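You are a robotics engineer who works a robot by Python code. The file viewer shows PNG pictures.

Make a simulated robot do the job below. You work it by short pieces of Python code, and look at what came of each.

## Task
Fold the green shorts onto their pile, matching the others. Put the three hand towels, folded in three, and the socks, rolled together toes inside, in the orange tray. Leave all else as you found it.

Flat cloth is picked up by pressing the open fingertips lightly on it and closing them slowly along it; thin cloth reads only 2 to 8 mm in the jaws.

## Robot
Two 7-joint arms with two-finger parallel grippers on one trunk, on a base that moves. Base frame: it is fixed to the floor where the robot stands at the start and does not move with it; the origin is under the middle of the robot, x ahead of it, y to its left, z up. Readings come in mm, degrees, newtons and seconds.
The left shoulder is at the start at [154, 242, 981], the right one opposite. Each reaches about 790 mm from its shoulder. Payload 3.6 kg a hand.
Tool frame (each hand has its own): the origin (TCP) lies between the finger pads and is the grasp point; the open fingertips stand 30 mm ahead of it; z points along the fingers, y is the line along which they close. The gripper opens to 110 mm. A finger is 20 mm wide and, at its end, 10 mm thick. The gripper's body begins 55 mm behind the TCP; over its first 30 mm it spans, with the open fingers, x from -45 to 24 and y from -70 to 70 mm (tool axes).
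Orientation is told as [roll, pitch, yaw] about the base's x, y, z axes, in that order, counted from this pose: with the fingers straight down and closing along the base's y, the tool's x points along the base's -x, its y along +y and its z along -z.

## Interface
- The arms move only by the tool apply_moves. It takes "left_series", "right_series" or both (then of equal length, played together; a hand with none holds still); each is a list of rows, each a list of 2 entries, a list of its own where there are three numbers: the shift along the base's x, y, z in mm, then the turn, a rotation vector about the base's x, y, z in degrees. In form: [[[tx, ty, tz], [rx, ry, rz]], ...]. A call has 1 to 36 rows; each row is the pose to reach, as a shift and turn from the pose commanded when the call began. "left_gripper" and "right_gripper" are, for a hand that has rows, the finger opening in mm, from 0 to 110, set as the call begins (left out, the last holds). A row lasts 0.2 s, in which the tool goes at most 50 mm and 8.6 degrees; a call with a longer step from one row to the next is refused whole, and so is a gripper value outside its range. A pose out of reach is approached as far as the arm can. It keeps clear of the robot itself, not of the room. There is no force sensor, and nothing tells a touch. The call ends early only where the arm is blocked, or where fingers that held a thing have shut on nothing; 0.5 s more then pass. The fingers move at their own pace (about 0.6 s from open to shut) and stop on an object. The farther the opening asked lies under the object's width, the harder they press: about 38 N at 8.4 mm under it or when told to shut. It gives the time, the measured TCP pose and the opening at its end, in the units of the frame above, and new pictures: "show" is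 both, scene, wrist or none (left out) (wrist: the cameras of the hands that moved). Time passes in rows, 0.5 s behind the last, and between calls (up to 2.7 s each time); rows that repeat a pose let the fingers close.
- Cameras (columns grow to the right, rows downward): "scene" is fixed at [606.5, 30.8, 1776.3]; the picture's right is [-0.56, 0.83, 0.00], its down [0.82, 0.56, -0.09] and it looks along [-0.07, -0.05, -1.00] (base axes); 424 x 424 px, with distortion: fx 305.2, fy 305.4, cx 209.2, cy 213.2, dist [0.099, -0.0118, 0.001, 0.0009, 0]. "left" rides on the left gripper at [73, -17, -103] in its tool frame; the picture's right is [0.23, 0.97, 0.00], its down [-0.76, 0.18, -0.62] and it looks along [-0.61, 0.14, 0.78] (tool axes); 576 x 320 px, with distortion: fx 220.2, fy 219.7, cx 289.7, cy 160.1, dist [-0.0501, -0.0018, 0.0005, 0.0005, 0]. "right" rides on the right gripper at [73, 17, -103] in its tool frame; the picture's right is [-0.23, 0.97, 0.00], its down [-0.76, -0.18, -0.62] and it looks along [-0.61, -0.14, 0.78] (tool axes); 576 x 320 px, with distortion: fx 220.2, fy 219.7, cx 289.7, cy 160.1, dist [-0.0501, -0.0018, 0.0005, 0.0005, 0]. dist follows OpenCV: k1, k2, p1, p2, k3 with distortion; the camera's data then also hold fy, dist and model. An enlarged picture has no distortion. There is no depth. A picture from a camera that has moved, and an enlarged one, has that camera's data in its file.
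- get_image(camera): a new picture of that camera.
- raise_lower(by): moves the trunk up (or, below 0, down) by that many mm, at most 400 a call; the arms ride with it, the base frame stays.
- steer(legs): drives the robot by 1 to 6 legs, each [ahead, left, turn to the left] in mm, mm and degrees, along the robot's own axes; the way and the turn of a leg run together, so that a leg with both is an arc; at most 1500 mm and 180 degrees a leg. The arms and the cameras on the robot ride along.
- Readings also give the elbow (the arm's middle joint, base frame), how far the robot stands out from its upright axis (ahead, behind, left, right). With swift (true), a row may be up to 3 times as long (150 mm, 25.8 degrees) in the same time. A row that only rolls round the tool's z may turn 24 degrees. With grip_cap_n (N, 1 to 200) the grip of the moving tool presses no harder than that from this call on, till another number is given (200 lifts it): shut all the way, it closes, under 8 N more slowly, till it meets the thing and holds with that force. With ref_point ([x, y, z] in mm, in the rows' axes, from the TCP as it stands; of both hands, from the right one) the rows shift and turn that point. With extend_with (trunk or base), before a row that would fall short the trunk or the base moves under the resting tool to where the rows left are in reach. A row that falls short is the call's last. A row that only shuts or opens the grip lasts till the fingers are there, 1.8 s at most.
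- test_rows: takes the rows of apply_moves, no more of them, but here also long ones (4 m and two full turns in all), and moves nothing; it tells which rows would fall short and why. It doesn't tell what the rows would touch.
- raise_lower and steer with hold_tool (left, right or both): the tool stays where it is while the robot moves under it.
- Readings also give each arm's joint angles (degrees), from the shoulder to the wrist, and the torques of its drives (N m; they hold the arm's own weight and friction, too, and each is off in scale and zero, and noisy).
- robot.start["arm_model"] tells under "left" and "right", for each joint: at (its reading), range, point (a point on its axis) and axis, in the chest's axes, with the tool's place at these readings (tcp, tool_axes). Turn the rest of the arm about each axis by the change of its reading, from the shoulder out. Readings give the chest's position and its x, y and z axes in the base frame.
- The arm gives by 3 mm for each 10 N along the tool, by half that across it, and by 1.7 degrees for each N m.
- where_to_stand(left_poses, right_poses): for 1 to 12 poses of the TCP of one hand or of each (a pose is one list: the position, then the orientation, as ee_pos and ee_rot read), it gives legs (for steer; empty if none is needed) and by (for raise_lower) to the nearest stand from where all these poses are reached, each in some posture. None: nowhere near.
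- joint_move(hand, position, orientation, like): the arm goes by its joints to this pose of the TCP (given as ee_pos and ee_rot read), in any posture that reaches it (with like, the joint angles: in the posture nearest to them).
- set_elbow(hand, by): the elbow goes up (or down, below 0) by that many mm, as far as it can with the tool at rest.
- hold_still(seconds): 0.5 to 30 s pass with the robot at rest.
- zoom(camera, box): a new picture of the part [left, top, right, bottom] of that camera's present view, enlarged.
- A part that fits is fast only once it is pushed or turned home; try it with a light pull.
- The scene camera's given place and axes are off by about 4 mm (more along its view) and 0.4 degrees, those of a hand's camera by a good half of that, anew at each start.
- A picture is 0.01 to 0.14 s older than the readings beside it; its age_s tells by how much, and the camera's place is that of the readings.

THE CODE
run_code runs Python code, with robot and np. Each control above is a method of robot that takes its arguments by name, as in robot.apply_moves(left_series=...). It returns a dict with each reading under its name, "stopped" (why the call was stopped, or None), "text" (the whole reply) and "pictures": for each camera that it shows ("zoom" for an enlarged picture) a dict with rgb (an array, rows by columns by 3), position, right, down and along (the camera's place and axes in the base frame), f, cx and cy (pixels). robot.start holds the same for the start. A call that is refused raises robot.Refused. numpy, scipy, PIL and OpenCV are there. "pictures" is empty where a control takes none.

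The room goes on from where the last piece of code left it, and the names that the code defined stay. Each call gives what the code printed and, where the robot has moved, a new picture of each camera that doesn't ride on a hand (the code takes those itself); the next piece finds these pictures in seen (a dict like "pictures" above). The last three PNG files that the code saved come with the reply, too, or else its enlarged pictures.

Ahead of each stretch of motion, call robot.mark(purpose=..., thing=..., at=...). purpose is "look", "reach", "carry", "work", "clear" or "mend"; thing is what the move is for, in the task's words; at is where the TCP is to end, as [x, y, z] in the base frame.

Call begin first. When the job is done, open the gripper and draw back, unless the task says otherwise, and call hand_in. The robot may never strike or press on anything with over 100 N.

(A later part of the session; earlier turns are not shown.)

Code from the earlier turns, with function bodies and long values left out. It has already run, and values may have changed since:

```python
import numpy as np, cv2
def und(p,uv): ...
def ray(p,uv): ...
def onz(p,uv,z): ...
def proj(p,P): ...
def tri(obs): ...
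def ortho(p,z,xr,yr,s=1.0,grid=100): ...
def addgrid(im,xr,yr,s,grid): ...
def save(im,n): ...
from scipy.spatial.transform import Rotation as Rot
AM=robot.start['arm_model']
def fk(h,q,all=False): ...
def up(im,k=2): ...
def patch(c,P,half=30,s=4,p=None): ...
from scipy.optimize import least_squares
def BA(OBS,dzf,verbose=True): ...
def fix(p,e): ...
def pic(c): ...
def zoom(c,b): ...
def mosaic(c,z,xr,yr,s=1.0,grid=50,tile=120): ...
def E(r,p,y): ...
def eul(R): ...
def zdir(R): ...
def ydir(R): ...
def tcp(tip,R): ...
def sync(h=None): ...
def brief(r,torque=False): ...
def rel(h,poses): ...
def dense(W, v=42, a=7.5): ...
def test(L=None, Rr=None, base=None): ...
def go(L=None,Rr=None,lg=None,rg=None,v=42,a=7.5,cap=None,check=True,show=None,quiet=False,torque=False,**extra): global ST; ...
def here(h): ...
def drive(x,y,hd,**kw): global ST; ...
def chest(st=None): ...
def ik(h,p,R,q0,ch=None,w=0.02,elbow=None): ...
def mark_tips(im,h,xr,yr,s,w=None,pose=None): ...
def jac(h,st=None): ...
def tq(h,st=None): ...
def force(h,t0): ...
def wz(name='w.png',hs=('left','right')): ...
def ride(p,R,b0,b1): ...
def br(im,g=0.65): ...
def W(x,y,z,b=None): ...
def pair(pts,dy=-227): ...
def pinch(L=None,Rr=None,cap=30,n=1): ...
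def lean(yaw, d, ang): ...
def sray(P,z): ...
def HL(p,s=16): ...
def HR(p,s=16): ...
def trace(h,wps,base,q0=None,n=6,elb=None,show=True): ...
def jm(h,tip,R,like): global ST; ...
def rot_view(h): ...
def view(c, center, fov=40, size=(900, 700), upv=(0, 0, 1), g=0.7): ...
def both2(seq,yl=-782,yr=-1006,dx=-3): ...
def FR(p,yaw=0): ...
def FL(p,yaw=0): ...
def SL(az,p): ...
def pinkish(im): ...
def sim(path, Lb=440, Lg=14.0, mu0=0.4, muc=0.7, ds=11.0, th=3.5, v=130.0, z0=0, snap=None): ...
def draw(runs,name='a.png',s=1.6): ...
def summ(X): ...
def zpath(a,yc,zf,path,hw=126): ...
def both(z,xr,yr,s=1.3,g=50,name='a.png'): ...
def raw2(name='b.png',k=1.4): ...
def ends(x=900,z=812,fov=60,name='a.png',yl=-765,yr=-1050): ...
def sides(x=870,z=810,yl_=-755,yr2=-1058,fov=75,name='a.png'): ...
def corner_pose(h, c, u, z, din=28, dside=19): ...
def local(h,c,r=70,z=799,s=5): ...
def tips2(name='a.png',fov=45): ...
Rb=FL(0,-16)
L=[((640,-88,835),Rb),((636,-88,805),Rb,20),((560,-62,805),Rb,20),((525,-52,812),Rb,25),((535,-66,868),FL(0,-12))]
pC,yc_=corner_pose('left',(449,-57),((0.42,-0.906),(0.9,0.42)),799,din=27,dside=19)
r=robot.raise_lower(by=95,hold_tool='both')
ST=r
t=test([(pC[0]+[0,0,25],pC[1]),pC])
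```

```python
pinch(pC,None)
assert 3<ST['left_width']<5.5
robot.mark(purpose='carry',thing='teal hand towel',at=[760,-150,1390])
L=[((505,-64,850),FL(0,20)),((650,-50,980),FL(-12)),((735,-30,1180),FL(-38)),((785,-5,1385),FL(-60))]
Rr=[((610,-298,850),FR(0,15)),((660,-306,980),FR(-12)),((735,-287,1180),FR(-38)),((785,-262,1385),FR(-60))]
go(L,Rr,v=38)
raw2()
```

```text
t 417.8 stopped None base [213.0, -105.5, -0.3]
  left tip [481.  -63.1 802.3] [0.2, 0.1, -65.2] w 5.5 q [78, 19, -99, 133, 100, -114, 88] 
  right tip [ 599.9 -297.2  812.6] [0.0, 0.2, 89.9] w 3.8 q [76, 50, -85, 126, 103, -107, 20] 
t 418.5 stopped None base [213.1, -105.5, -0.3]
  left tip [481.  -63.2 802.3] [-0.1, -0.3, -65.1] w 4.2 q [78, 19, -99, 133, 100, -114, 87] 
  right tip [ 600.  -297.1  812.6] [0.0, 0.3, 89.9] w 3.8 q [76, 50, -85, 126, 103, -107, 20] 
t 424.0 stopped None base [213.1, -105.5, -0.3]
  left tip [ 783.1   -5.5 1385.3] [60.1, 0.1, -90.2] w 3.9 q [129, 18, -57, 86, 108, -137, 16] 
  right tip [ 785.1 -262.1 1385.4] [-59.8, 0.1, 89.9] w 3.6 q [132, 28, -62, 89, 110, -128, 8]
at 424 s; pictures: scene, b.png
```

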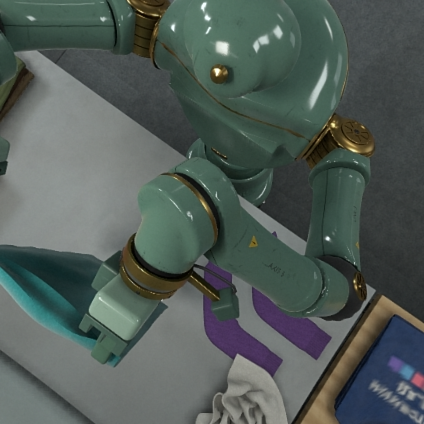

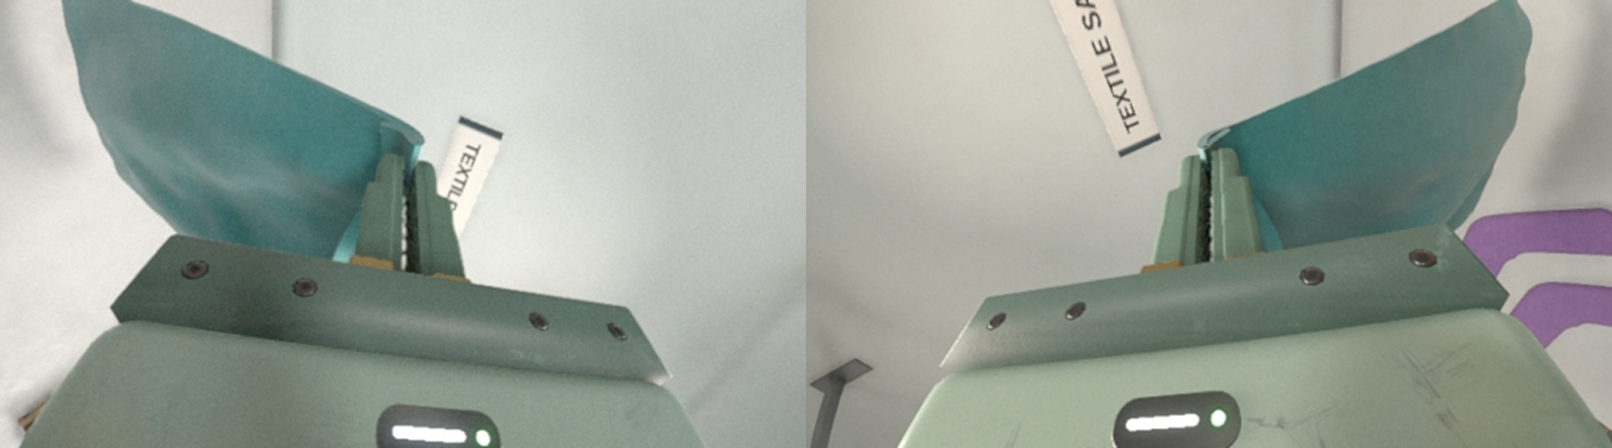

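```python
vs=view('scene',(790,-130,930),24,(800,600),upv=(1,0,0),g=0.7)
vl=view('left',(790,-130,930),50,(800,600),upv=(1,0,0),g=0.6); vr=view('right',(790,-130,930),50,(800,600),upv=(1,0,0),g=0.6)
save(np.hstack([vl['rgb'],vr['rgb']]),'a.png'); save(vs['rgb'],'b.png')
```

```text
(obs)
at 427 s; pictures: a.png, b.png
```

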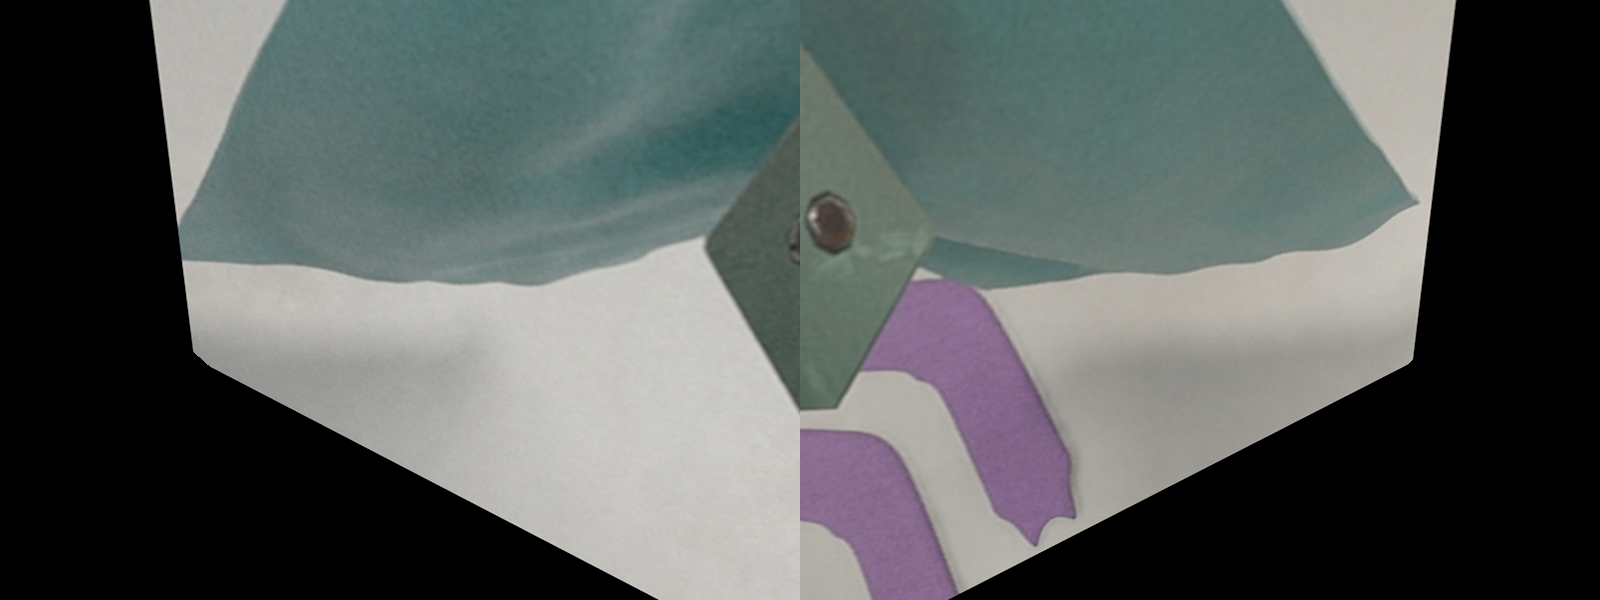

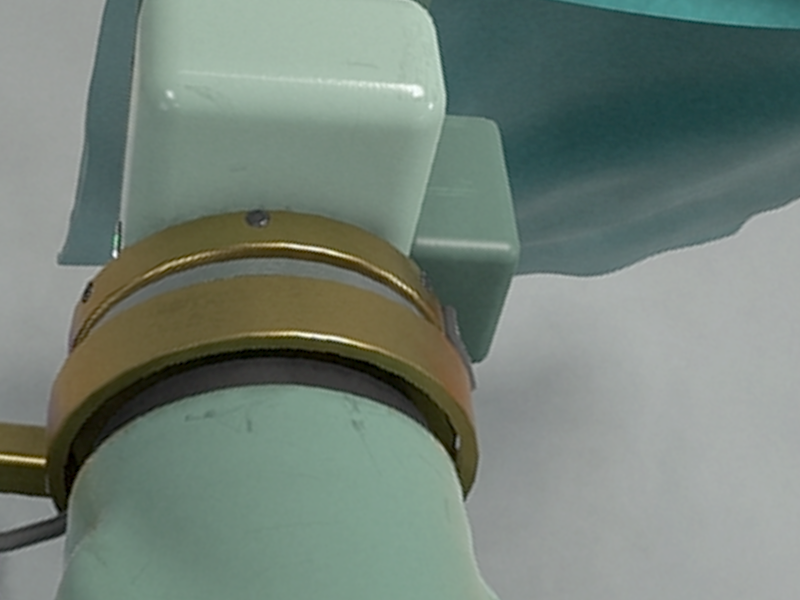

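```python
print(tri([(vs,(57,264)),(vr,(183,289))])); print(tri([(vs,(595,275)),(vl,(535,286))])); print(tri([(vs,(742,228)),(vl,(645,257))]))
print(onz(vr,(618,203),925) if 'onz' in globals() else '')
```

```text
(array([801.9,  27.9, 948.5]), array([5.8, 5.8]))
(array([ 801.5, -218.2,  952.3]), array([0.8, 0.8]))
(array([ 815.1, -273.7,  997.9]), array([0.8, 0.8]))
[[ 839.64380601 -272.26485704  925.        ]]
at 427 s; pictures: none, as the robot has not moved
```

```python
drive(222,-890,0)
both(814,(740,1100),(-1130,-680),1.65)
```

```text
t 431.7 stopped None base [226.9, -875.9, -0.0]
  left tip [ 793.9 -775.  1385.5] [60.1, 0.1, -90.2] w 3.9 q [129, 18, -57, 86, 108, -137, 16] 
  right tip [  794.8 -1031.9  1385.3] [-59.8, 0.1, 89.9] w 3.6 q [132, 28, -62, 89, 110, -128, 8]
at 433 s; pictures: scene, a.png
```

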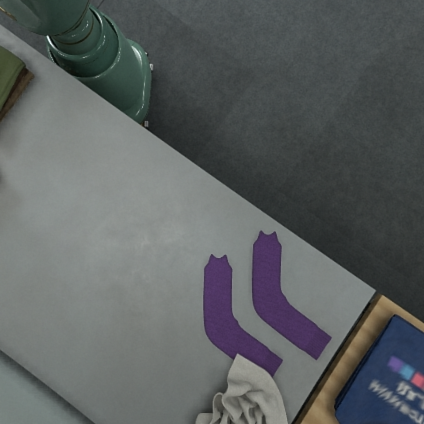

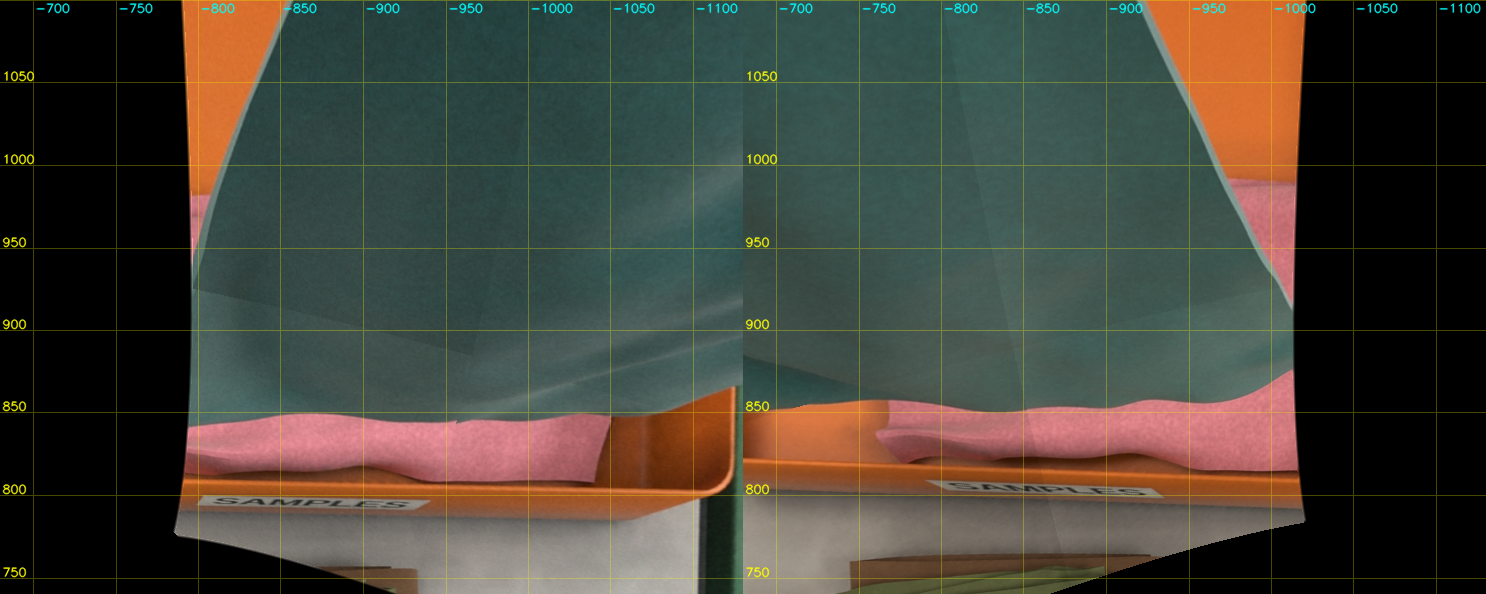

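```python
robot.mark(purpose='work',thing='teal hand towel',at=[780,-906,1135])
a=826; yc=-906; zf=814
L,Rr=zpath(a,yc,zf,[(140,510,-60),(141,455,-60),(-22,302,-50)],128.3)
print(test(*zpath(a,yc,zf,[(140,510,-60),(141,455,-60),(-22,302,-50),(195,145,-39),(46,28,-8)],128.3)))
go(L,Rr,v=31)
both(815,(760,1100),(-1120,-700),1.75)
```

```text
every row is in reach
t 437.7 stopped None base [226.8, -875.9, -0.1]
  left tip [ 803.7 -778.3 1116.1] [50.3, 0.0, -90.3] w 3.9 q [99, 28, -65, 115, 93, -129, 28] 
  right tip [  803.1 -1034.   1116.7] [-50.4, 0.0, 90.0] w 3.6 q [103, 40, -69, 119, 92, -117, 20]
at 439 s; pictures: scene, a.png
```

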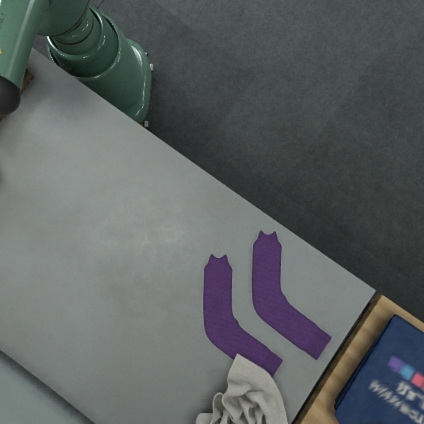

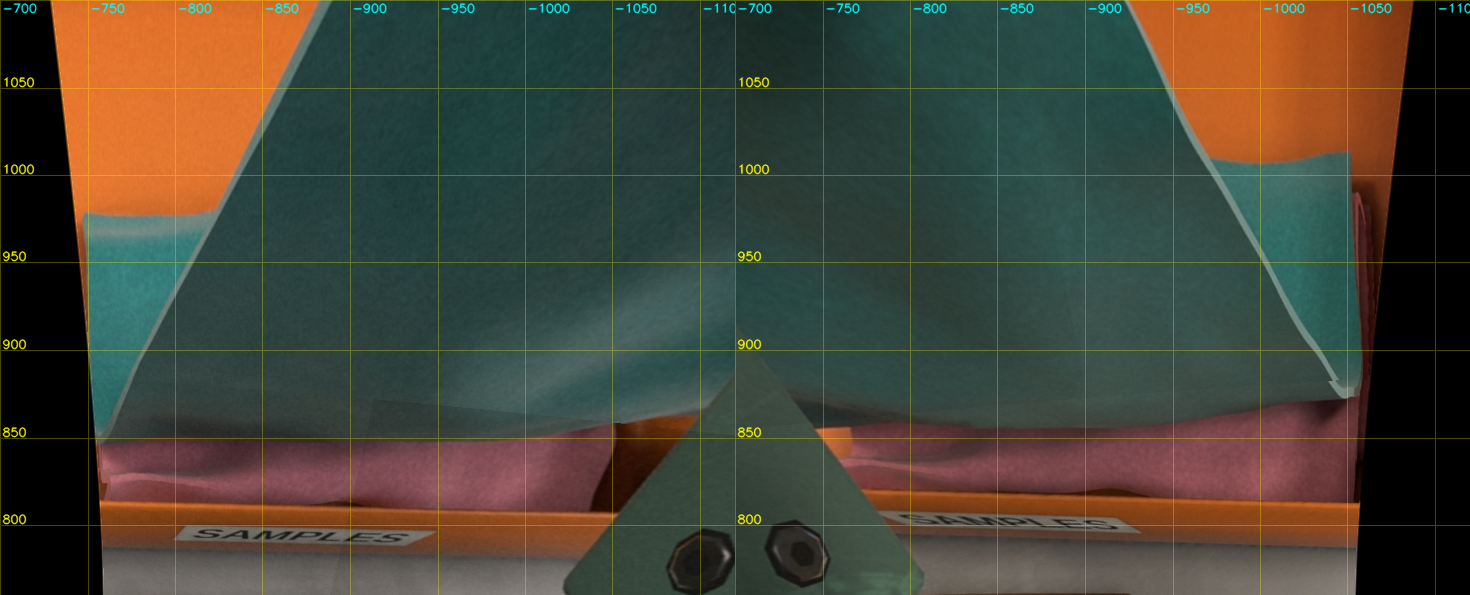

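```python
robot.mark(purpose='mend',thing='teal hand towel, skewed end',at=[780,-906,1135])
go([((950,-778,1262),FL(-58)),((972,-778,1285),FL(-60,-6))],[((950,-1034,1262),FR(-58)),((943,-1033,1285),FR(-60,-6))],v=30)
both(825,(760,1100),(-1120,-700),1.75,name='b.png')
```

```text
t 441.7 stopped None base [226.8, -875.9, -0.1]
  left tip [ 972.  -778.7 1284.4] [59.8, 0.2, -96.0] w 3.9 q [112, 11, -54, 60, 71, -96, -28] 
  right tip [  942.2 -1033.1  1285.5] [-60.2, 0.1, 84.0] w 3.6 q [115, 19, -62, 72, 77, -107, -9]
at 443 s; pictures: scene, b.png
```

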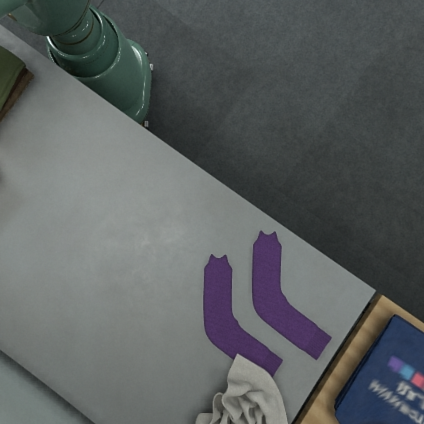

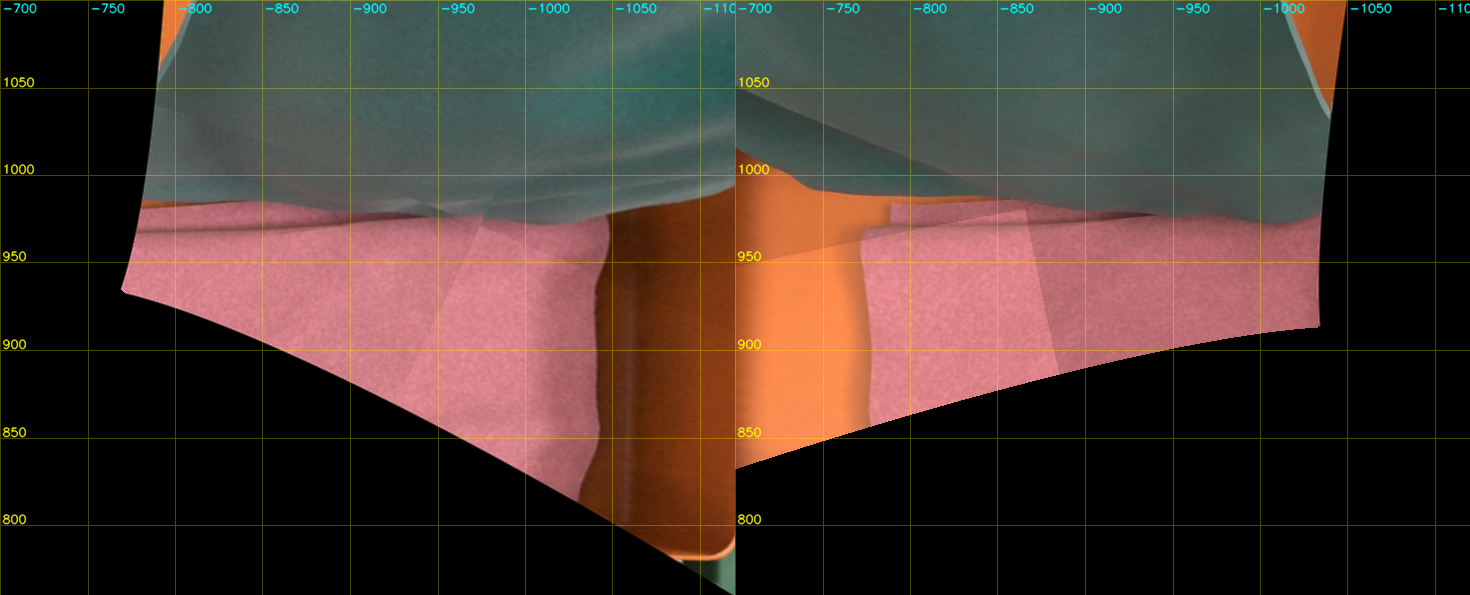

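```python
robot.mark(purpose='work',thing='teal hand towel',at=[780,-906,1135])
go([((970,-778,1266),FL(-60,-6)),((804,-778,1116),FL(-50))],[((942,-1033,1266),FR(-60,-6)),((798,-1034.5,1116),FR(-50))],v=28)
both(817,(760,1100),(-1120,-700),1.75)
```

```text
t 445.7 stopped None base [226.8, -875.9, -0.0]
  left tip [ 804.4 -778.  1115.7] [50.1, 0.1, -90.0] w 3.9 q [99, 28, -66, 115, 94, -129, 29] 
  right tip [  797.3 -1035.4  1115.8] [-50.1, -0.2, 89.9] w 3.6 q [102, 40, -68, 121, 93, -119, 21]
at 447 s; pictures: scene, a.png
```

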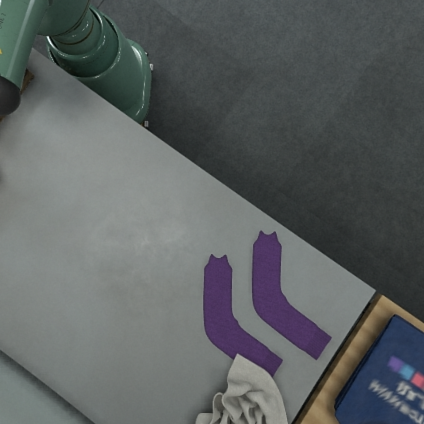

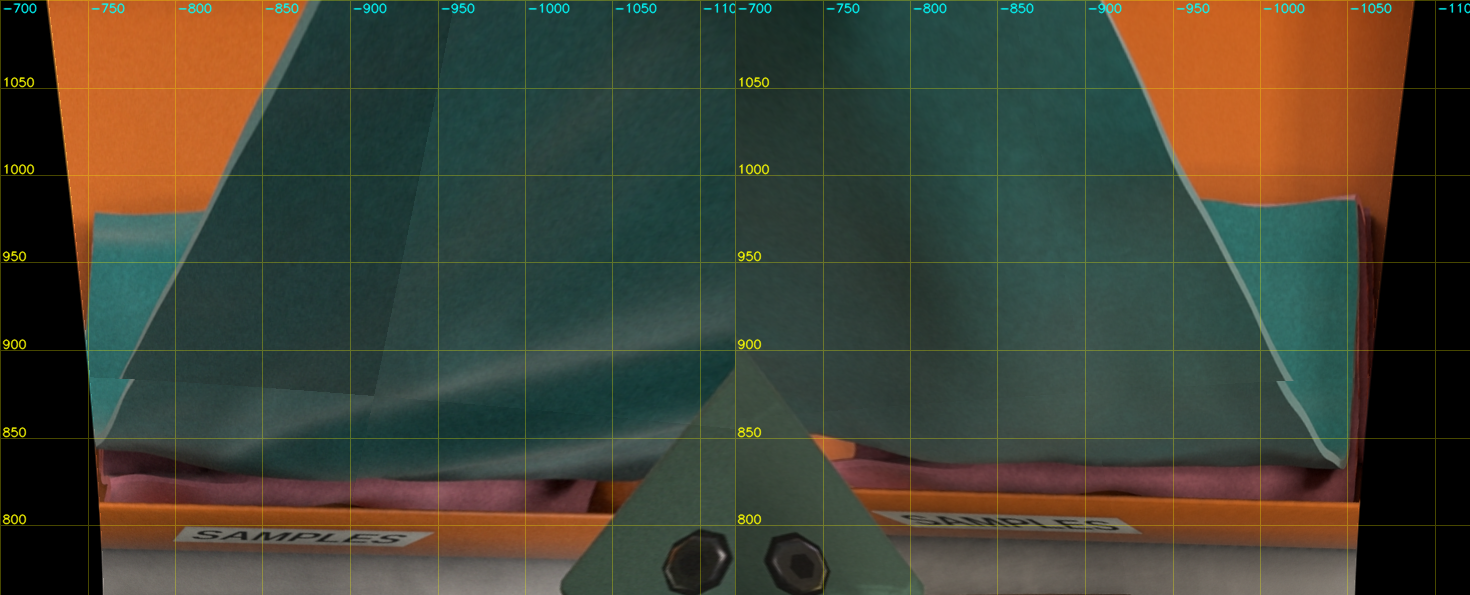

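```python
L,Rr=zpath(a,yc,zf,[(193,143,-39)],128.3)
go(L,Rr,v=28)
both(820,(770,1100),(-1120,-700),1.75)
```

```text
t 451.1 stopped None base [226.8, -875.9, -0.1]
  left tip [1019.6 -778.4  956.5] [38.9, -0.1, -89.8] w 3.9 q [91, 2, -64, 37, 64, -76, -34] 
  right tip [ 1018.1 -1034.8   957.7] [-39.1, 0.0, 90.0] w 3.6 q [91, 11, -66, 46, 68, -76, -35]
at 451 s; pictures: scene, a.png
```

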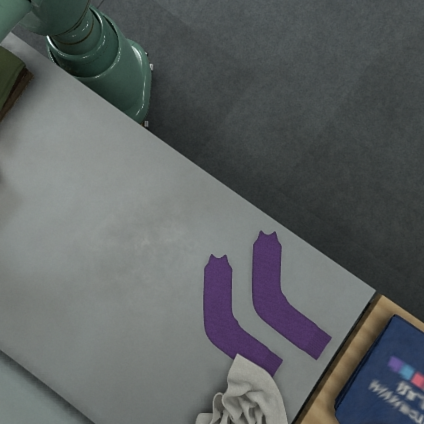

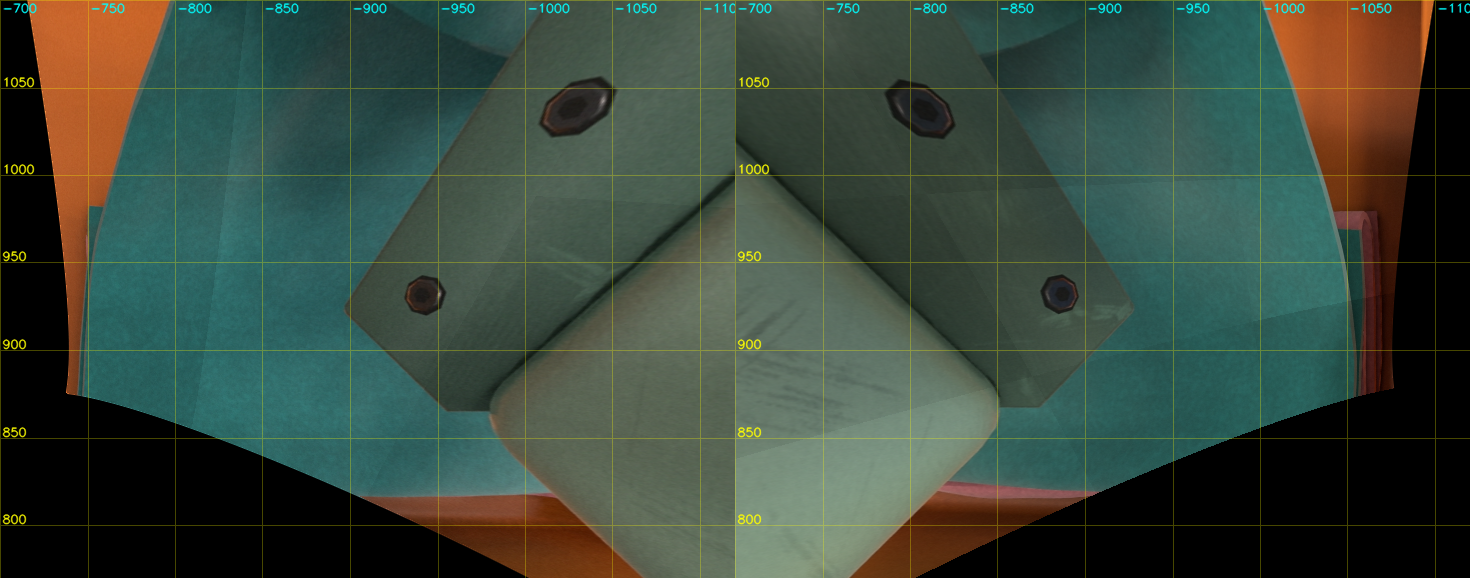

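```python
go([((862,-778,856),FL(-4))],[((860,-1034.5,857),FR(-4))],v=26)
both(826,(780,1030),(-1100,-720),2.0,name='b.png'); sides(880,830,fov=75)
```

```text
t 453.6 stopped None base [226.8, -875.9, -0.0]
  left tip [ 861.7 -778.8  855.6] [3.9, -0.1, -90.2] w 3.8 q [80, 9, -61, 56, 96, -117, -12] 
  right tip [  859.4 -1034.5   858.1] [-4.0, -0.1, 89.9] w 3.6 q [83, 18, -68, 62, 102, -113, -14]
at 454 s; pictures: scene, b.png, a.png
```

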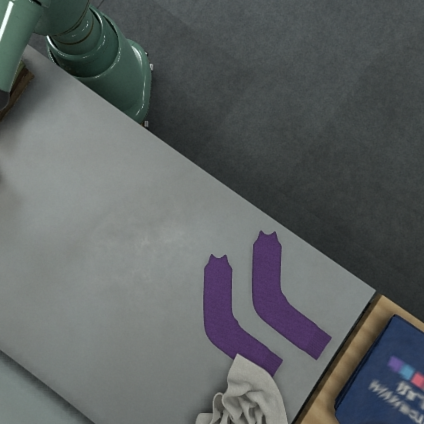

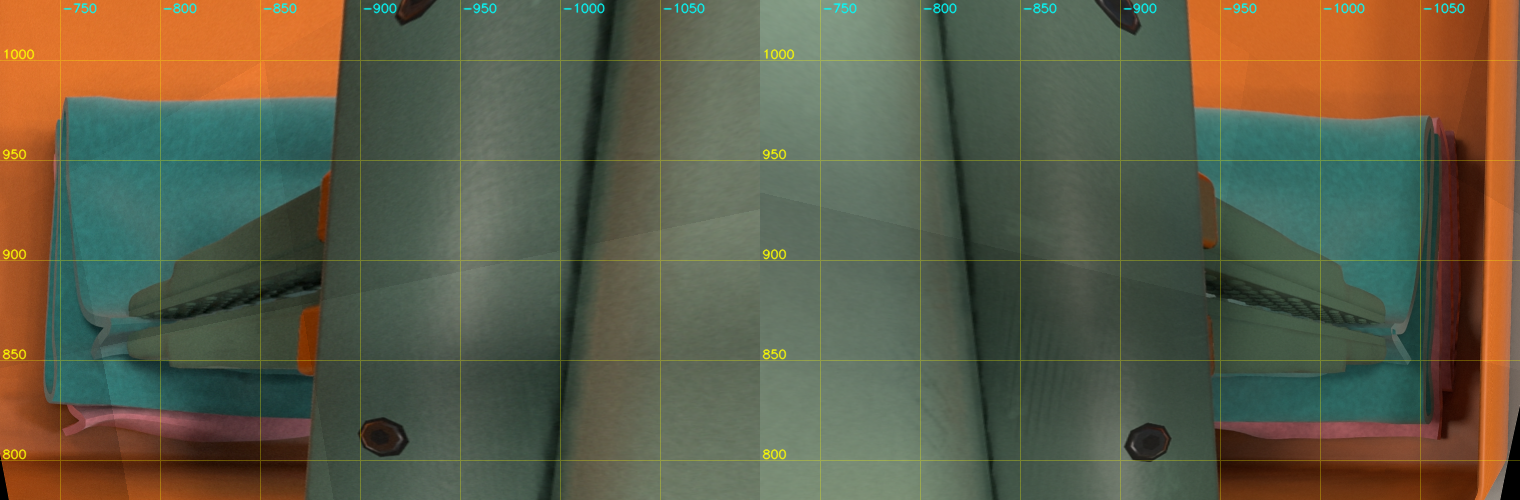

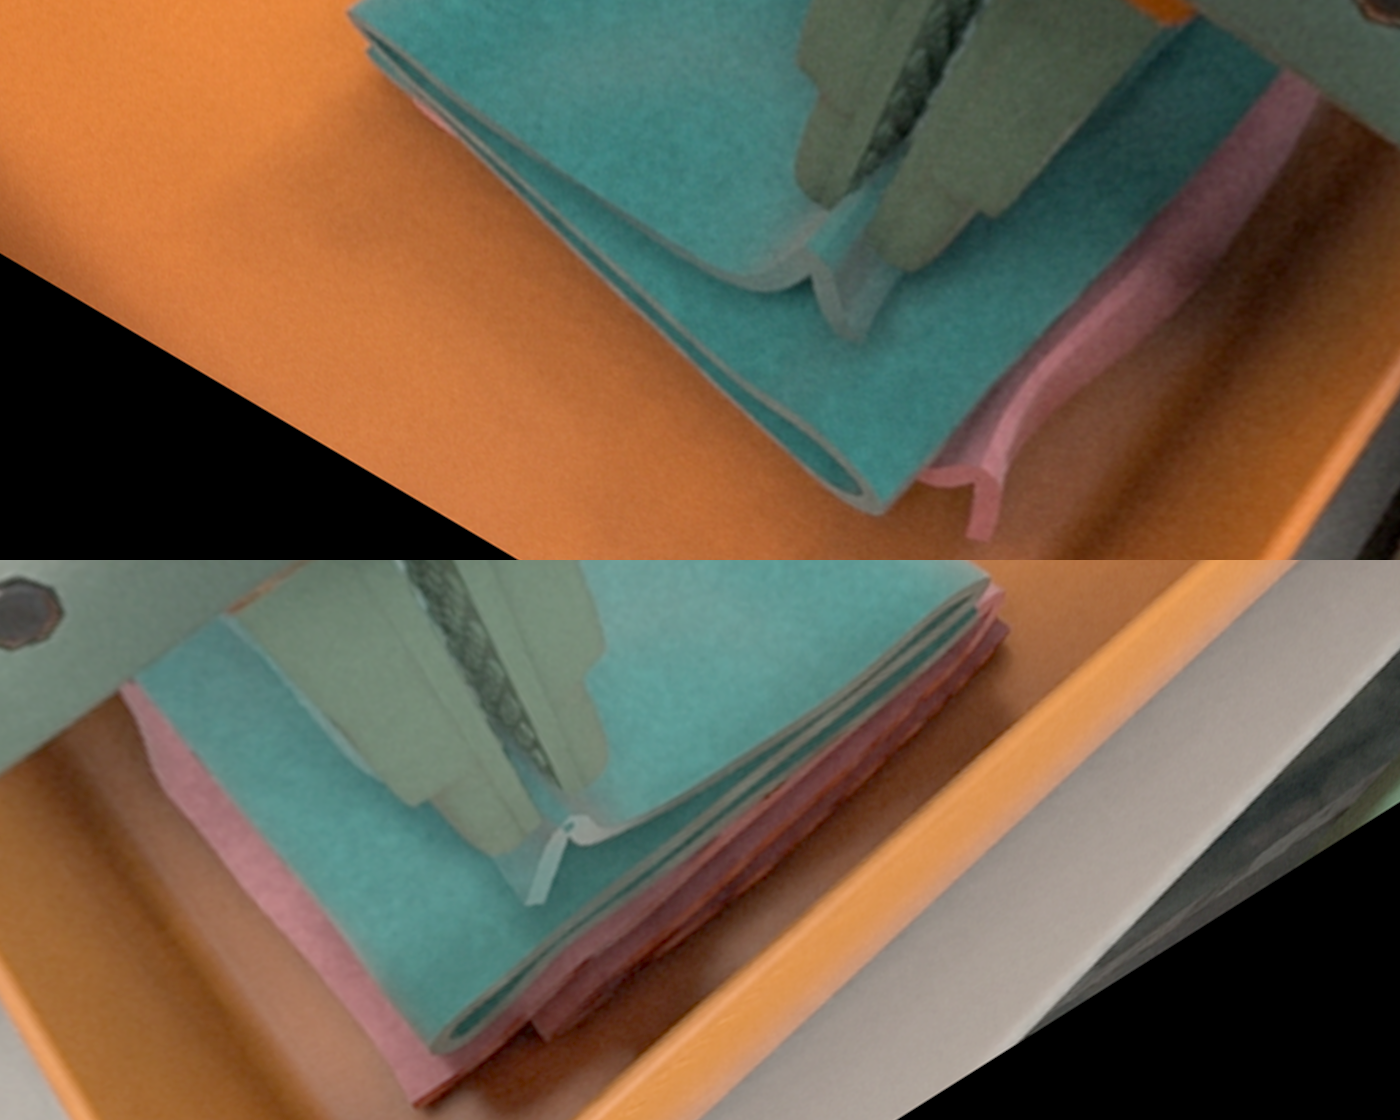

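```python
robot.mark(purpose='clear',thing='teal hand towel',at=[870,-906,1010])
go([((861,-778,857),FL(-4))]*2+[((860,-778,885),FL(-5)),((885,-778,985),FL(-14))],[((858,-1034.5,858),FR(-4))]*2+[((858,-1034.5,886),FR(-5)),((885,-1034.5,985),FR(-14))],lg=40,rg=40,v=40)
both(828,(780,1030),(-1100,-720),2.0)
```

```text
t 455.3 stopped None base [226.8, -875.9, -0.1]
  left tip [ 884.7 -778.7  984.6] [13.7, -0.1, -90.1] w 39.8 q [91, 11, -59, 63, 102, -126, -3] 
  right tip [  884.5 -1034.9   985.6] [-13.9, 0.1, 89.8] w 39.8 q [94, 20, -66, 68, 107, -120, -8]
at 455 s; pictures: scene, a.png
```

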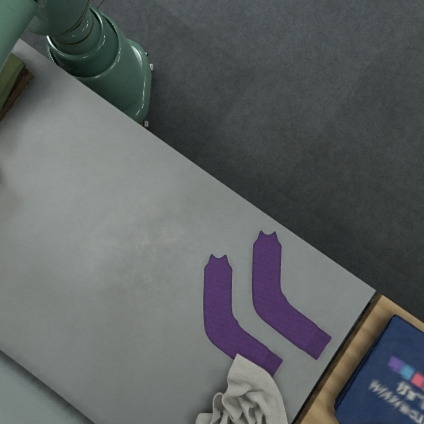

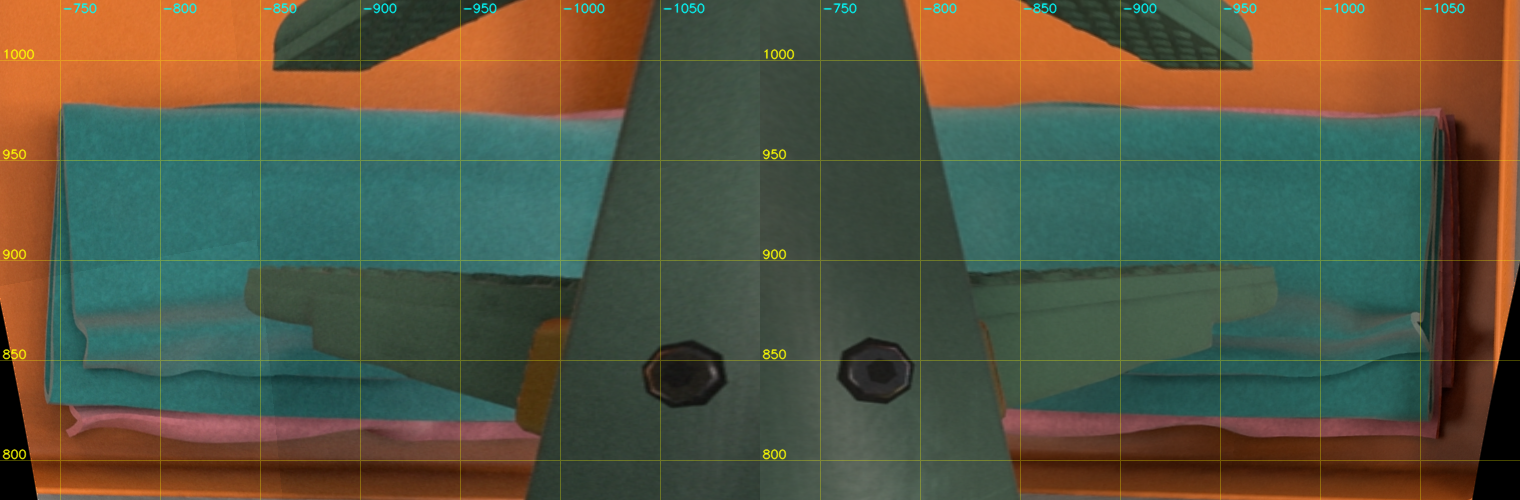

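```python
save(mosaic('scene',800,(430,900),(20,520),2.6,50),'a.png')
for h in('left','right'):
    m=AM[h]; print(h,'at',np.round(m['at']),'range',m['range'])
    for q in([0,0,0,2,0,0,0],):
        p,R,pts=fk(h,np.array(q,float),True); print(pts.round(1),p.round(1),R.round(2))
h='right'; q=np.array([90,0,0,60,0,0,0.])
for j in(2,4,6):
    for q4 in(60,2):
        o=[]
        for v in(-140,-70,0,70,140):
            qq=q.copy(); qq[3]=q4; qq[j]=v; p,R=fk(h,qq); o.append((p.round(),R[:,2].round(2)))
        print(j+1,q4,o)
```

```text
left at [155.  27. -91. 131. 161. -96. 129.] range [[-66.0, 170.0], [-23.0, 147.0], [-147.0, 147.0], [2.0, 144.0], [-164.0, 164.0], [-164.0, 164.0], [-172.0, 172.0]]
[[ 1.930e+01  1.738e+02  1.000e-01]
 [ 1.930e+01  2.418e+02  1.000e-01]
 [ 1.940e+01  2.418e+02 -9.350e+01]
 [ 4.870e+01  2.418e+02 -3.118e+02]
 [ 2.290e+01  2.417e+02 -4.049e+02]
 [ 2.980e+01  2.417e+02 -6.006e+02]
 [ 3.170e+01  2.417e+02 -6.555e+02]] [  36.6  241.8 -790.5] [[-1.   -0.    0.04]
 [-0.    1.   -0.  ]
 [-0.04 -0.   -1.  ]]
right at [ 137.   60.  -63.  137. -101.  143. -148.] range [[-66.0, 170.0], [-23.0, 147.0], [-147.0, 147.0], [2.0, 144.0], [-164.0, 164.0], [-164.0, 164.0], [-172.0, 172.0]]
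[[ 1.930e+01 -1.736e+02  1.000e-01]
 [ 1.930e+01 -2.416e+02  1.000e-01]
 [ 1.940e+01 -2.416e+02 -9.350e+01]
 [ 4.870e+01 -2.416e+02 -3.119e+02]
 [ 2.270e+01 -2.417e+02 -4.050e+02]
 [ 2.960e+01 -2.417e+02 -6.007e+02]
 [ 3.150e+01 -2.418e+02 -6.557e+02]] [  36.3 -241.8 -790.6] [[-1.    0.    0.04]
 [ 0.    1.   -0.  ]
 [-0.04 -0.   -1.  ]]
3 60 [(array([ 596.,   34., -328.]), array([ 0.5 ,  0.56, -0.66])), (array([596., 161., 147.]), array([0.5 , 0.81, 0.3 ])), (array([ 595., -242.,  429.]), array([ 0.5 , -0.  ,  0.87])), (array([ 596., -644.,  147.]), array([ 0.5 , -0.81,  0.3 ])), (array([ 596., -517., -328.]), array([ 0.5 , -0.56, -0.66]))]
3 2 [(array([ 810., -231.,  -12.]), array([ 1.  ,  0.02, -0.03])), (array([ 810., -226.,    6.]), array([1.  , 0.03, 0.01])), (array([ 810., -242.,   17.]), array([ 1.  , -0.  ,  0.04])), (array([ 810., -257.,    6.]), array([ 1.  , -0.03,  0.01])), (array([ 810., -252.,  -12.]), array([ 1.  , -0.02, -0.03]))]
5 60 [(array([ 595., -242.,  429.]), array([0.5 , 0.  , 0.87])), (array([ 595., -242.,  429.]), array([0.5 , 0.  , 0.87])), (array([ 595., -242.,  429.]), array([ 0.5 , -0.  ,  0.87])), (array([ 595., -242.,  429.]), array([ 0.5 , -0.  ,  0.87])), (array([ 595., -241.,  429.]), array([ 0.5 , -0.  ,  0.87]))]
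5 2 [(array([ 810., -242.,   17.]), array([ 1.  , -0.  ,  0.04])), (array([ 810., -242.,   17.]), array([ 1.  , -0.  ,  0.04])), (array([ 810., -242.,   17.]), array([ 1.  , -0.  ,  0.04])), (array([ 810., -242.,   17.]), array([ 1.  , -0.  ,  0.04])), (array([ 810., -242.,   17.]), array([ 1.  , -0.  ,  0.04]))]
7 60 [(array([ 595., -242.,  429.]), array([ 0.5 , -0.  ,  0.87])), (array([ 595., -242.,  429.]), array([ 0.5 , -0.  ,  0.87])), (array([ 595., -242.,  429.]), array([ 0.5 , -0.  ,  0.87])), (array([ 595., -242.,  429.]), array([ 0.5 , -0.  ,  0.87])), (array([ 595., -242.,  429.]), array([ 0.5 , -0.  ,  0.87]))]
7 2 [(array([ 810., -242.,   17.]), array([ 1.  , -0.  ,  0.04])), (array([ 810., -242.,   17.]), array([ 1.  , -0.  ,  0.04])), (array([ 810., -242.,   17.]), array([ 1.  , -0.  ,  0.04])), (array([ 810., -242.,   17.]), array([ 1.  , -0.  ,  0.04])), (array([ 810., -242.,   17.]), array([ 1.  , -0.  ,  0.04]))]
at 455 s; pictures: a.png
```

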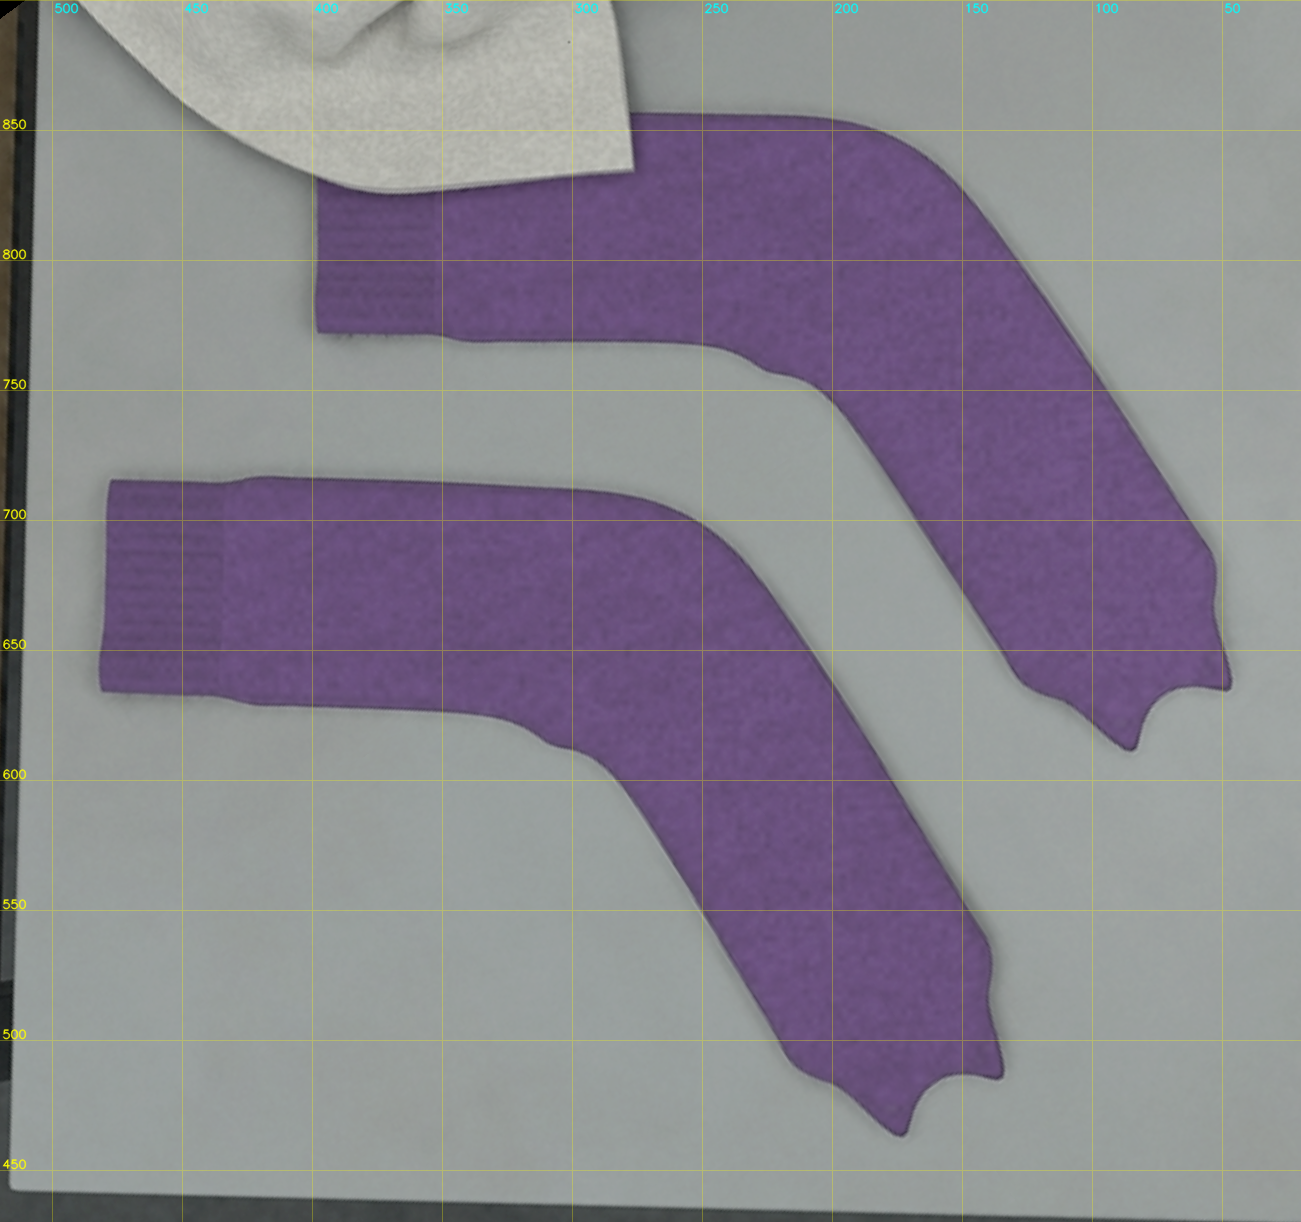

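```python
ps=robot.start['pictures']; print(ps.keys())
for h in('left','right'):
    if h in ps: print(h,np.round(ps[h]['position']),np.round(ps[h]['along'],2))
ims=[cv2.resize(br(ps[h]['rgb'],0.7),None,fx=1.4,fy=1.4) for h in('left','right') if h in ps]
if ims: save(np.hstack(ims),'a.png')
save(zoom('scene',[300,260,424,424])['rgb'],'b.png'); raw2('c.png')
```

```text
dict_keys(['scene', 'right', 'left'])
left [ 270.   53. 1061.] [ 0.6   0.14 -0.79]
right [ 266. -222. 1099.] [ 0.61 -0.14 -0.78]
at 455 s; pictures: a.png, b.png, c.png
```

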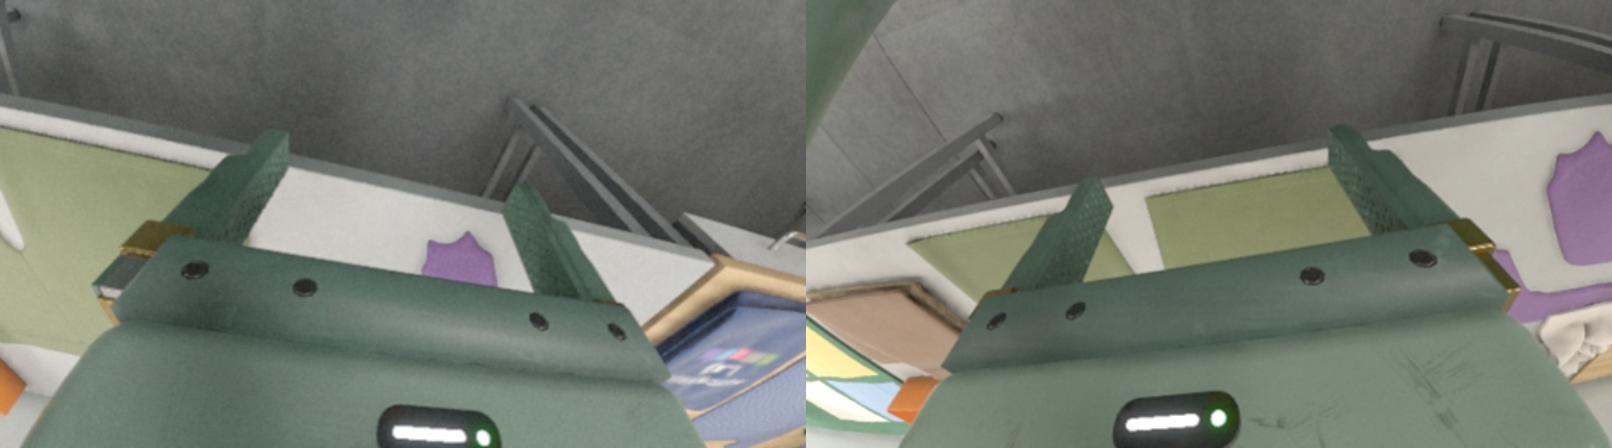

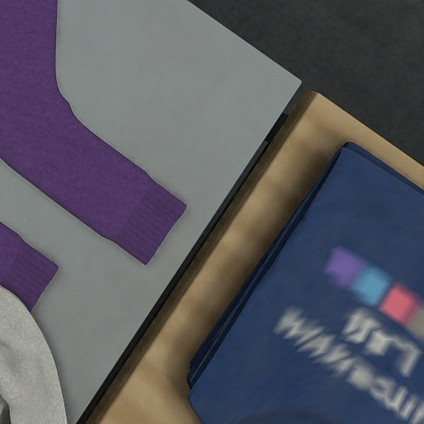

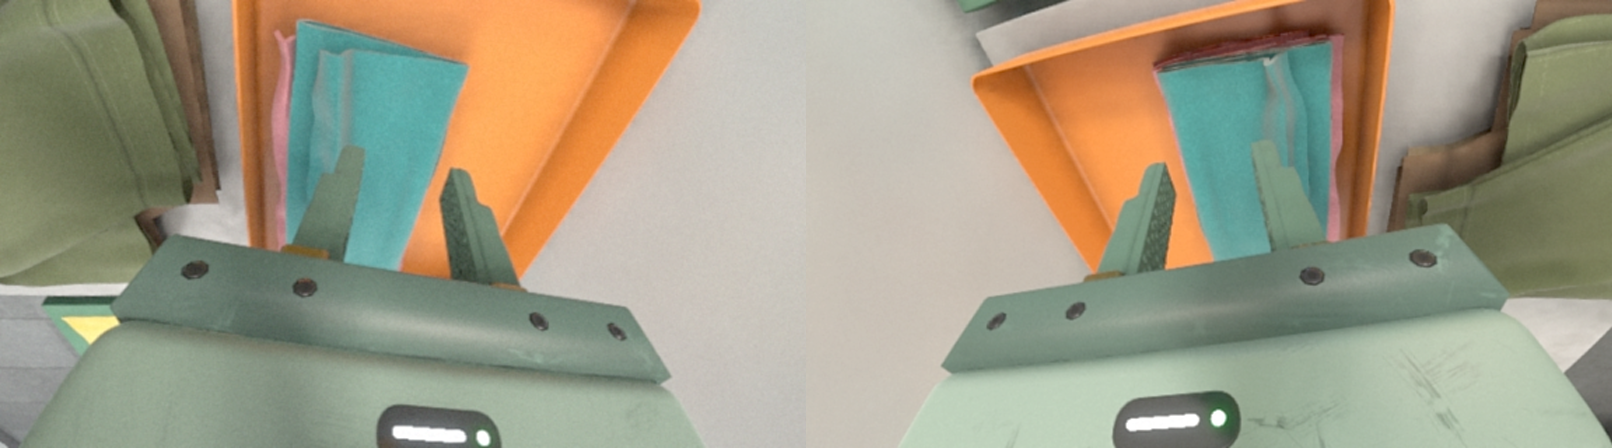

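```python
robot.mark(purpose='reach',thing='socks, far sock toe',at=[655,88,830])
drive(150,120,0)
u=np.array([0.837,0.547]); nn=np.array([-0.547,0.837])
ps2=np.r_[np.array([630,72])+30*u,798]; ps1=np.r_[np.array([484,160])+30*u,802]
RB=FR(0,33)
print(test(None,[(ps2+[0,0,70],RB),(ps2,RB),((700,180,1150),FR(-30,33)),((760,300,1100),FR(-30,33)),(ps1,RB)]))
```

```text
t 461.0 stopped None base [147.9, 136.1, 0.0]
  left tip [806.2 239.1 984.7] [14.0, 0.1, -89.7] w 39.8 q [91, 11, -59, 63, 101, -126, -3] 
  right tip [807.6 -16.8 985.7] [-13.9, 0.1, 90.3] w 39.8 q [94, 20, -66, 68, 107, -120, -8] 
right hand would fall short: row 4, 5 (row 4: the arm would meet the other arm; short by 130.0 mm and 0.0 degrees; another posture of the arm reaches the last pose; with extend_with the robot looks for a place from which the rows are in reach)
at 461 s; pictures: scene
```

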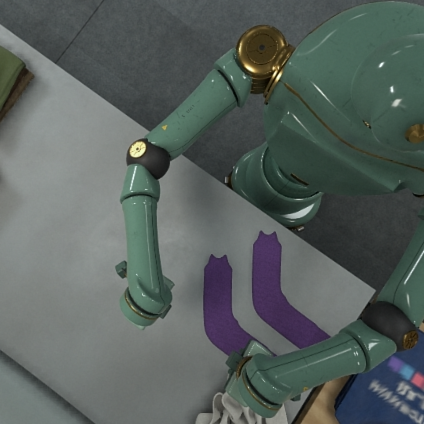

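```python
def fkw(h,q):
    C,c0=chest(); p,R,pts=fk(h,np.array(q,float),True); Rm=C@R; return C@p+c0+30*Rm[:,2],Rm,pts@C.T+c0
def straight(h,tip,d,q0):
    # joints 1-4 for a straight wrist: tip near `tip`, tool along d
    d=np.array(d,float); d/=np.linalg.norm(d); rg=np.array(AM[h]['range'])[:4]
    def f(x):
        t,Rm,_=fkw(h,np.r_[x,0,0,0]); return np.r_[(t-tip)*[0.3,0.3,1],(Rm[:,2]-d)*1000]
    s=least_squares(f,np.clip(q0,rg[:,0]+1,rg[:,1]-1),bounds=(rg[:,0],rg[:,1])); return s.x
def azel(a,e=0): a,e=np.radians([a,e]); return np.array([np.cos(a)*np.cos(e),np.sin(a)*np.cos(e),np.sin(e)])
for tip,d in(((784,140,1170),azel(-55)),((990,470,1170),azel(-10)),((784,140,1250),azel(-55,12)),((784,140,1000),azel(-55,-20))):
    x=straight('left',np.array(tip),d,[100,35,-85,90]); t,Rm,pts=fkw('left',np.r_[x,0,0,0])
    print(x.round(1),t.round(),'z',Rm[:,2].round(2),'y',Rm[:,1].round(2),'x',Rm[:,0].round(2),'elbow',pts[3].round())
t,R1,_=fkw('left',np.r_[x,10,0,0]); t,R2,_=fkw('left',np.r_[x,0,0,10]); print(np.degrees(Rot.from_matrix(Rm.T@R1).as_rotvec()).round(1),np.degrees(Rot.from_matrix(Rm.T@R2).as_rotvec()).round(1))
```

```text
[106.5  39.2 -93.3  94.6] [ 804.  154. 1170.] z [ 0.57 -0.82 -0.  ] y [-0.06 -0.05  1.  ] x [0.82 0.57 0.08] elbow [ 490.  554. 1168.]
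[106.6  35.9 -98.   46.4] [1005.  479. 1170.] z [ 0.98 -0.17 -0.  ] y [-0.02 -0.11  0.99] x [0.17 0.98 0.11] elbow [ 499.  539. 1167.]
[ 99.6  37.  -77.4  92.4] [ 806.  153. 1250.] z [ 0.56 -0.8   0.21] y [-0.11  0.17  0.98] x [ 0.82  0.57 -0.01] elbow [ 497.  544. 1145.]
[ 108.9   32.9 -114.5   90.9] [ 804.  151. 1000.] z [ 0.54 -0.77 -0.34] y [ 0.09 -0.35  0.93] x [0.84 0.53 0.11] elbow [ 506.  526. 1171.]
[  0.  -0. -10.] [  0.  -0. -10.]
at 461 s; pictures: none, as the robot has not moved
```

```python
LB=FL(0,33)
go([(ps2+[0,0,70],LB)],[((660,-130,1000),FR(-10,20))],lg=36,rg=50)
save(local('left',(665,95),80,799,5),'a.png')
```

```text
t 462.7 stopped None base [147.9, 136.1, 0.0]
  left tip [654.5  88.7 867.8] [-0.1, 0.1, -56.9] w 35.8 q [84, 0, -76, 74, 111, -121, 55] 
  right tip [ 659.8 -129.4 1000.1] [-10.1, 0.1, 109.7] w 49.7 q [91, 54, -63, 108, 129, -126, -14]
at 463 s; pictures: scene, a.png
```

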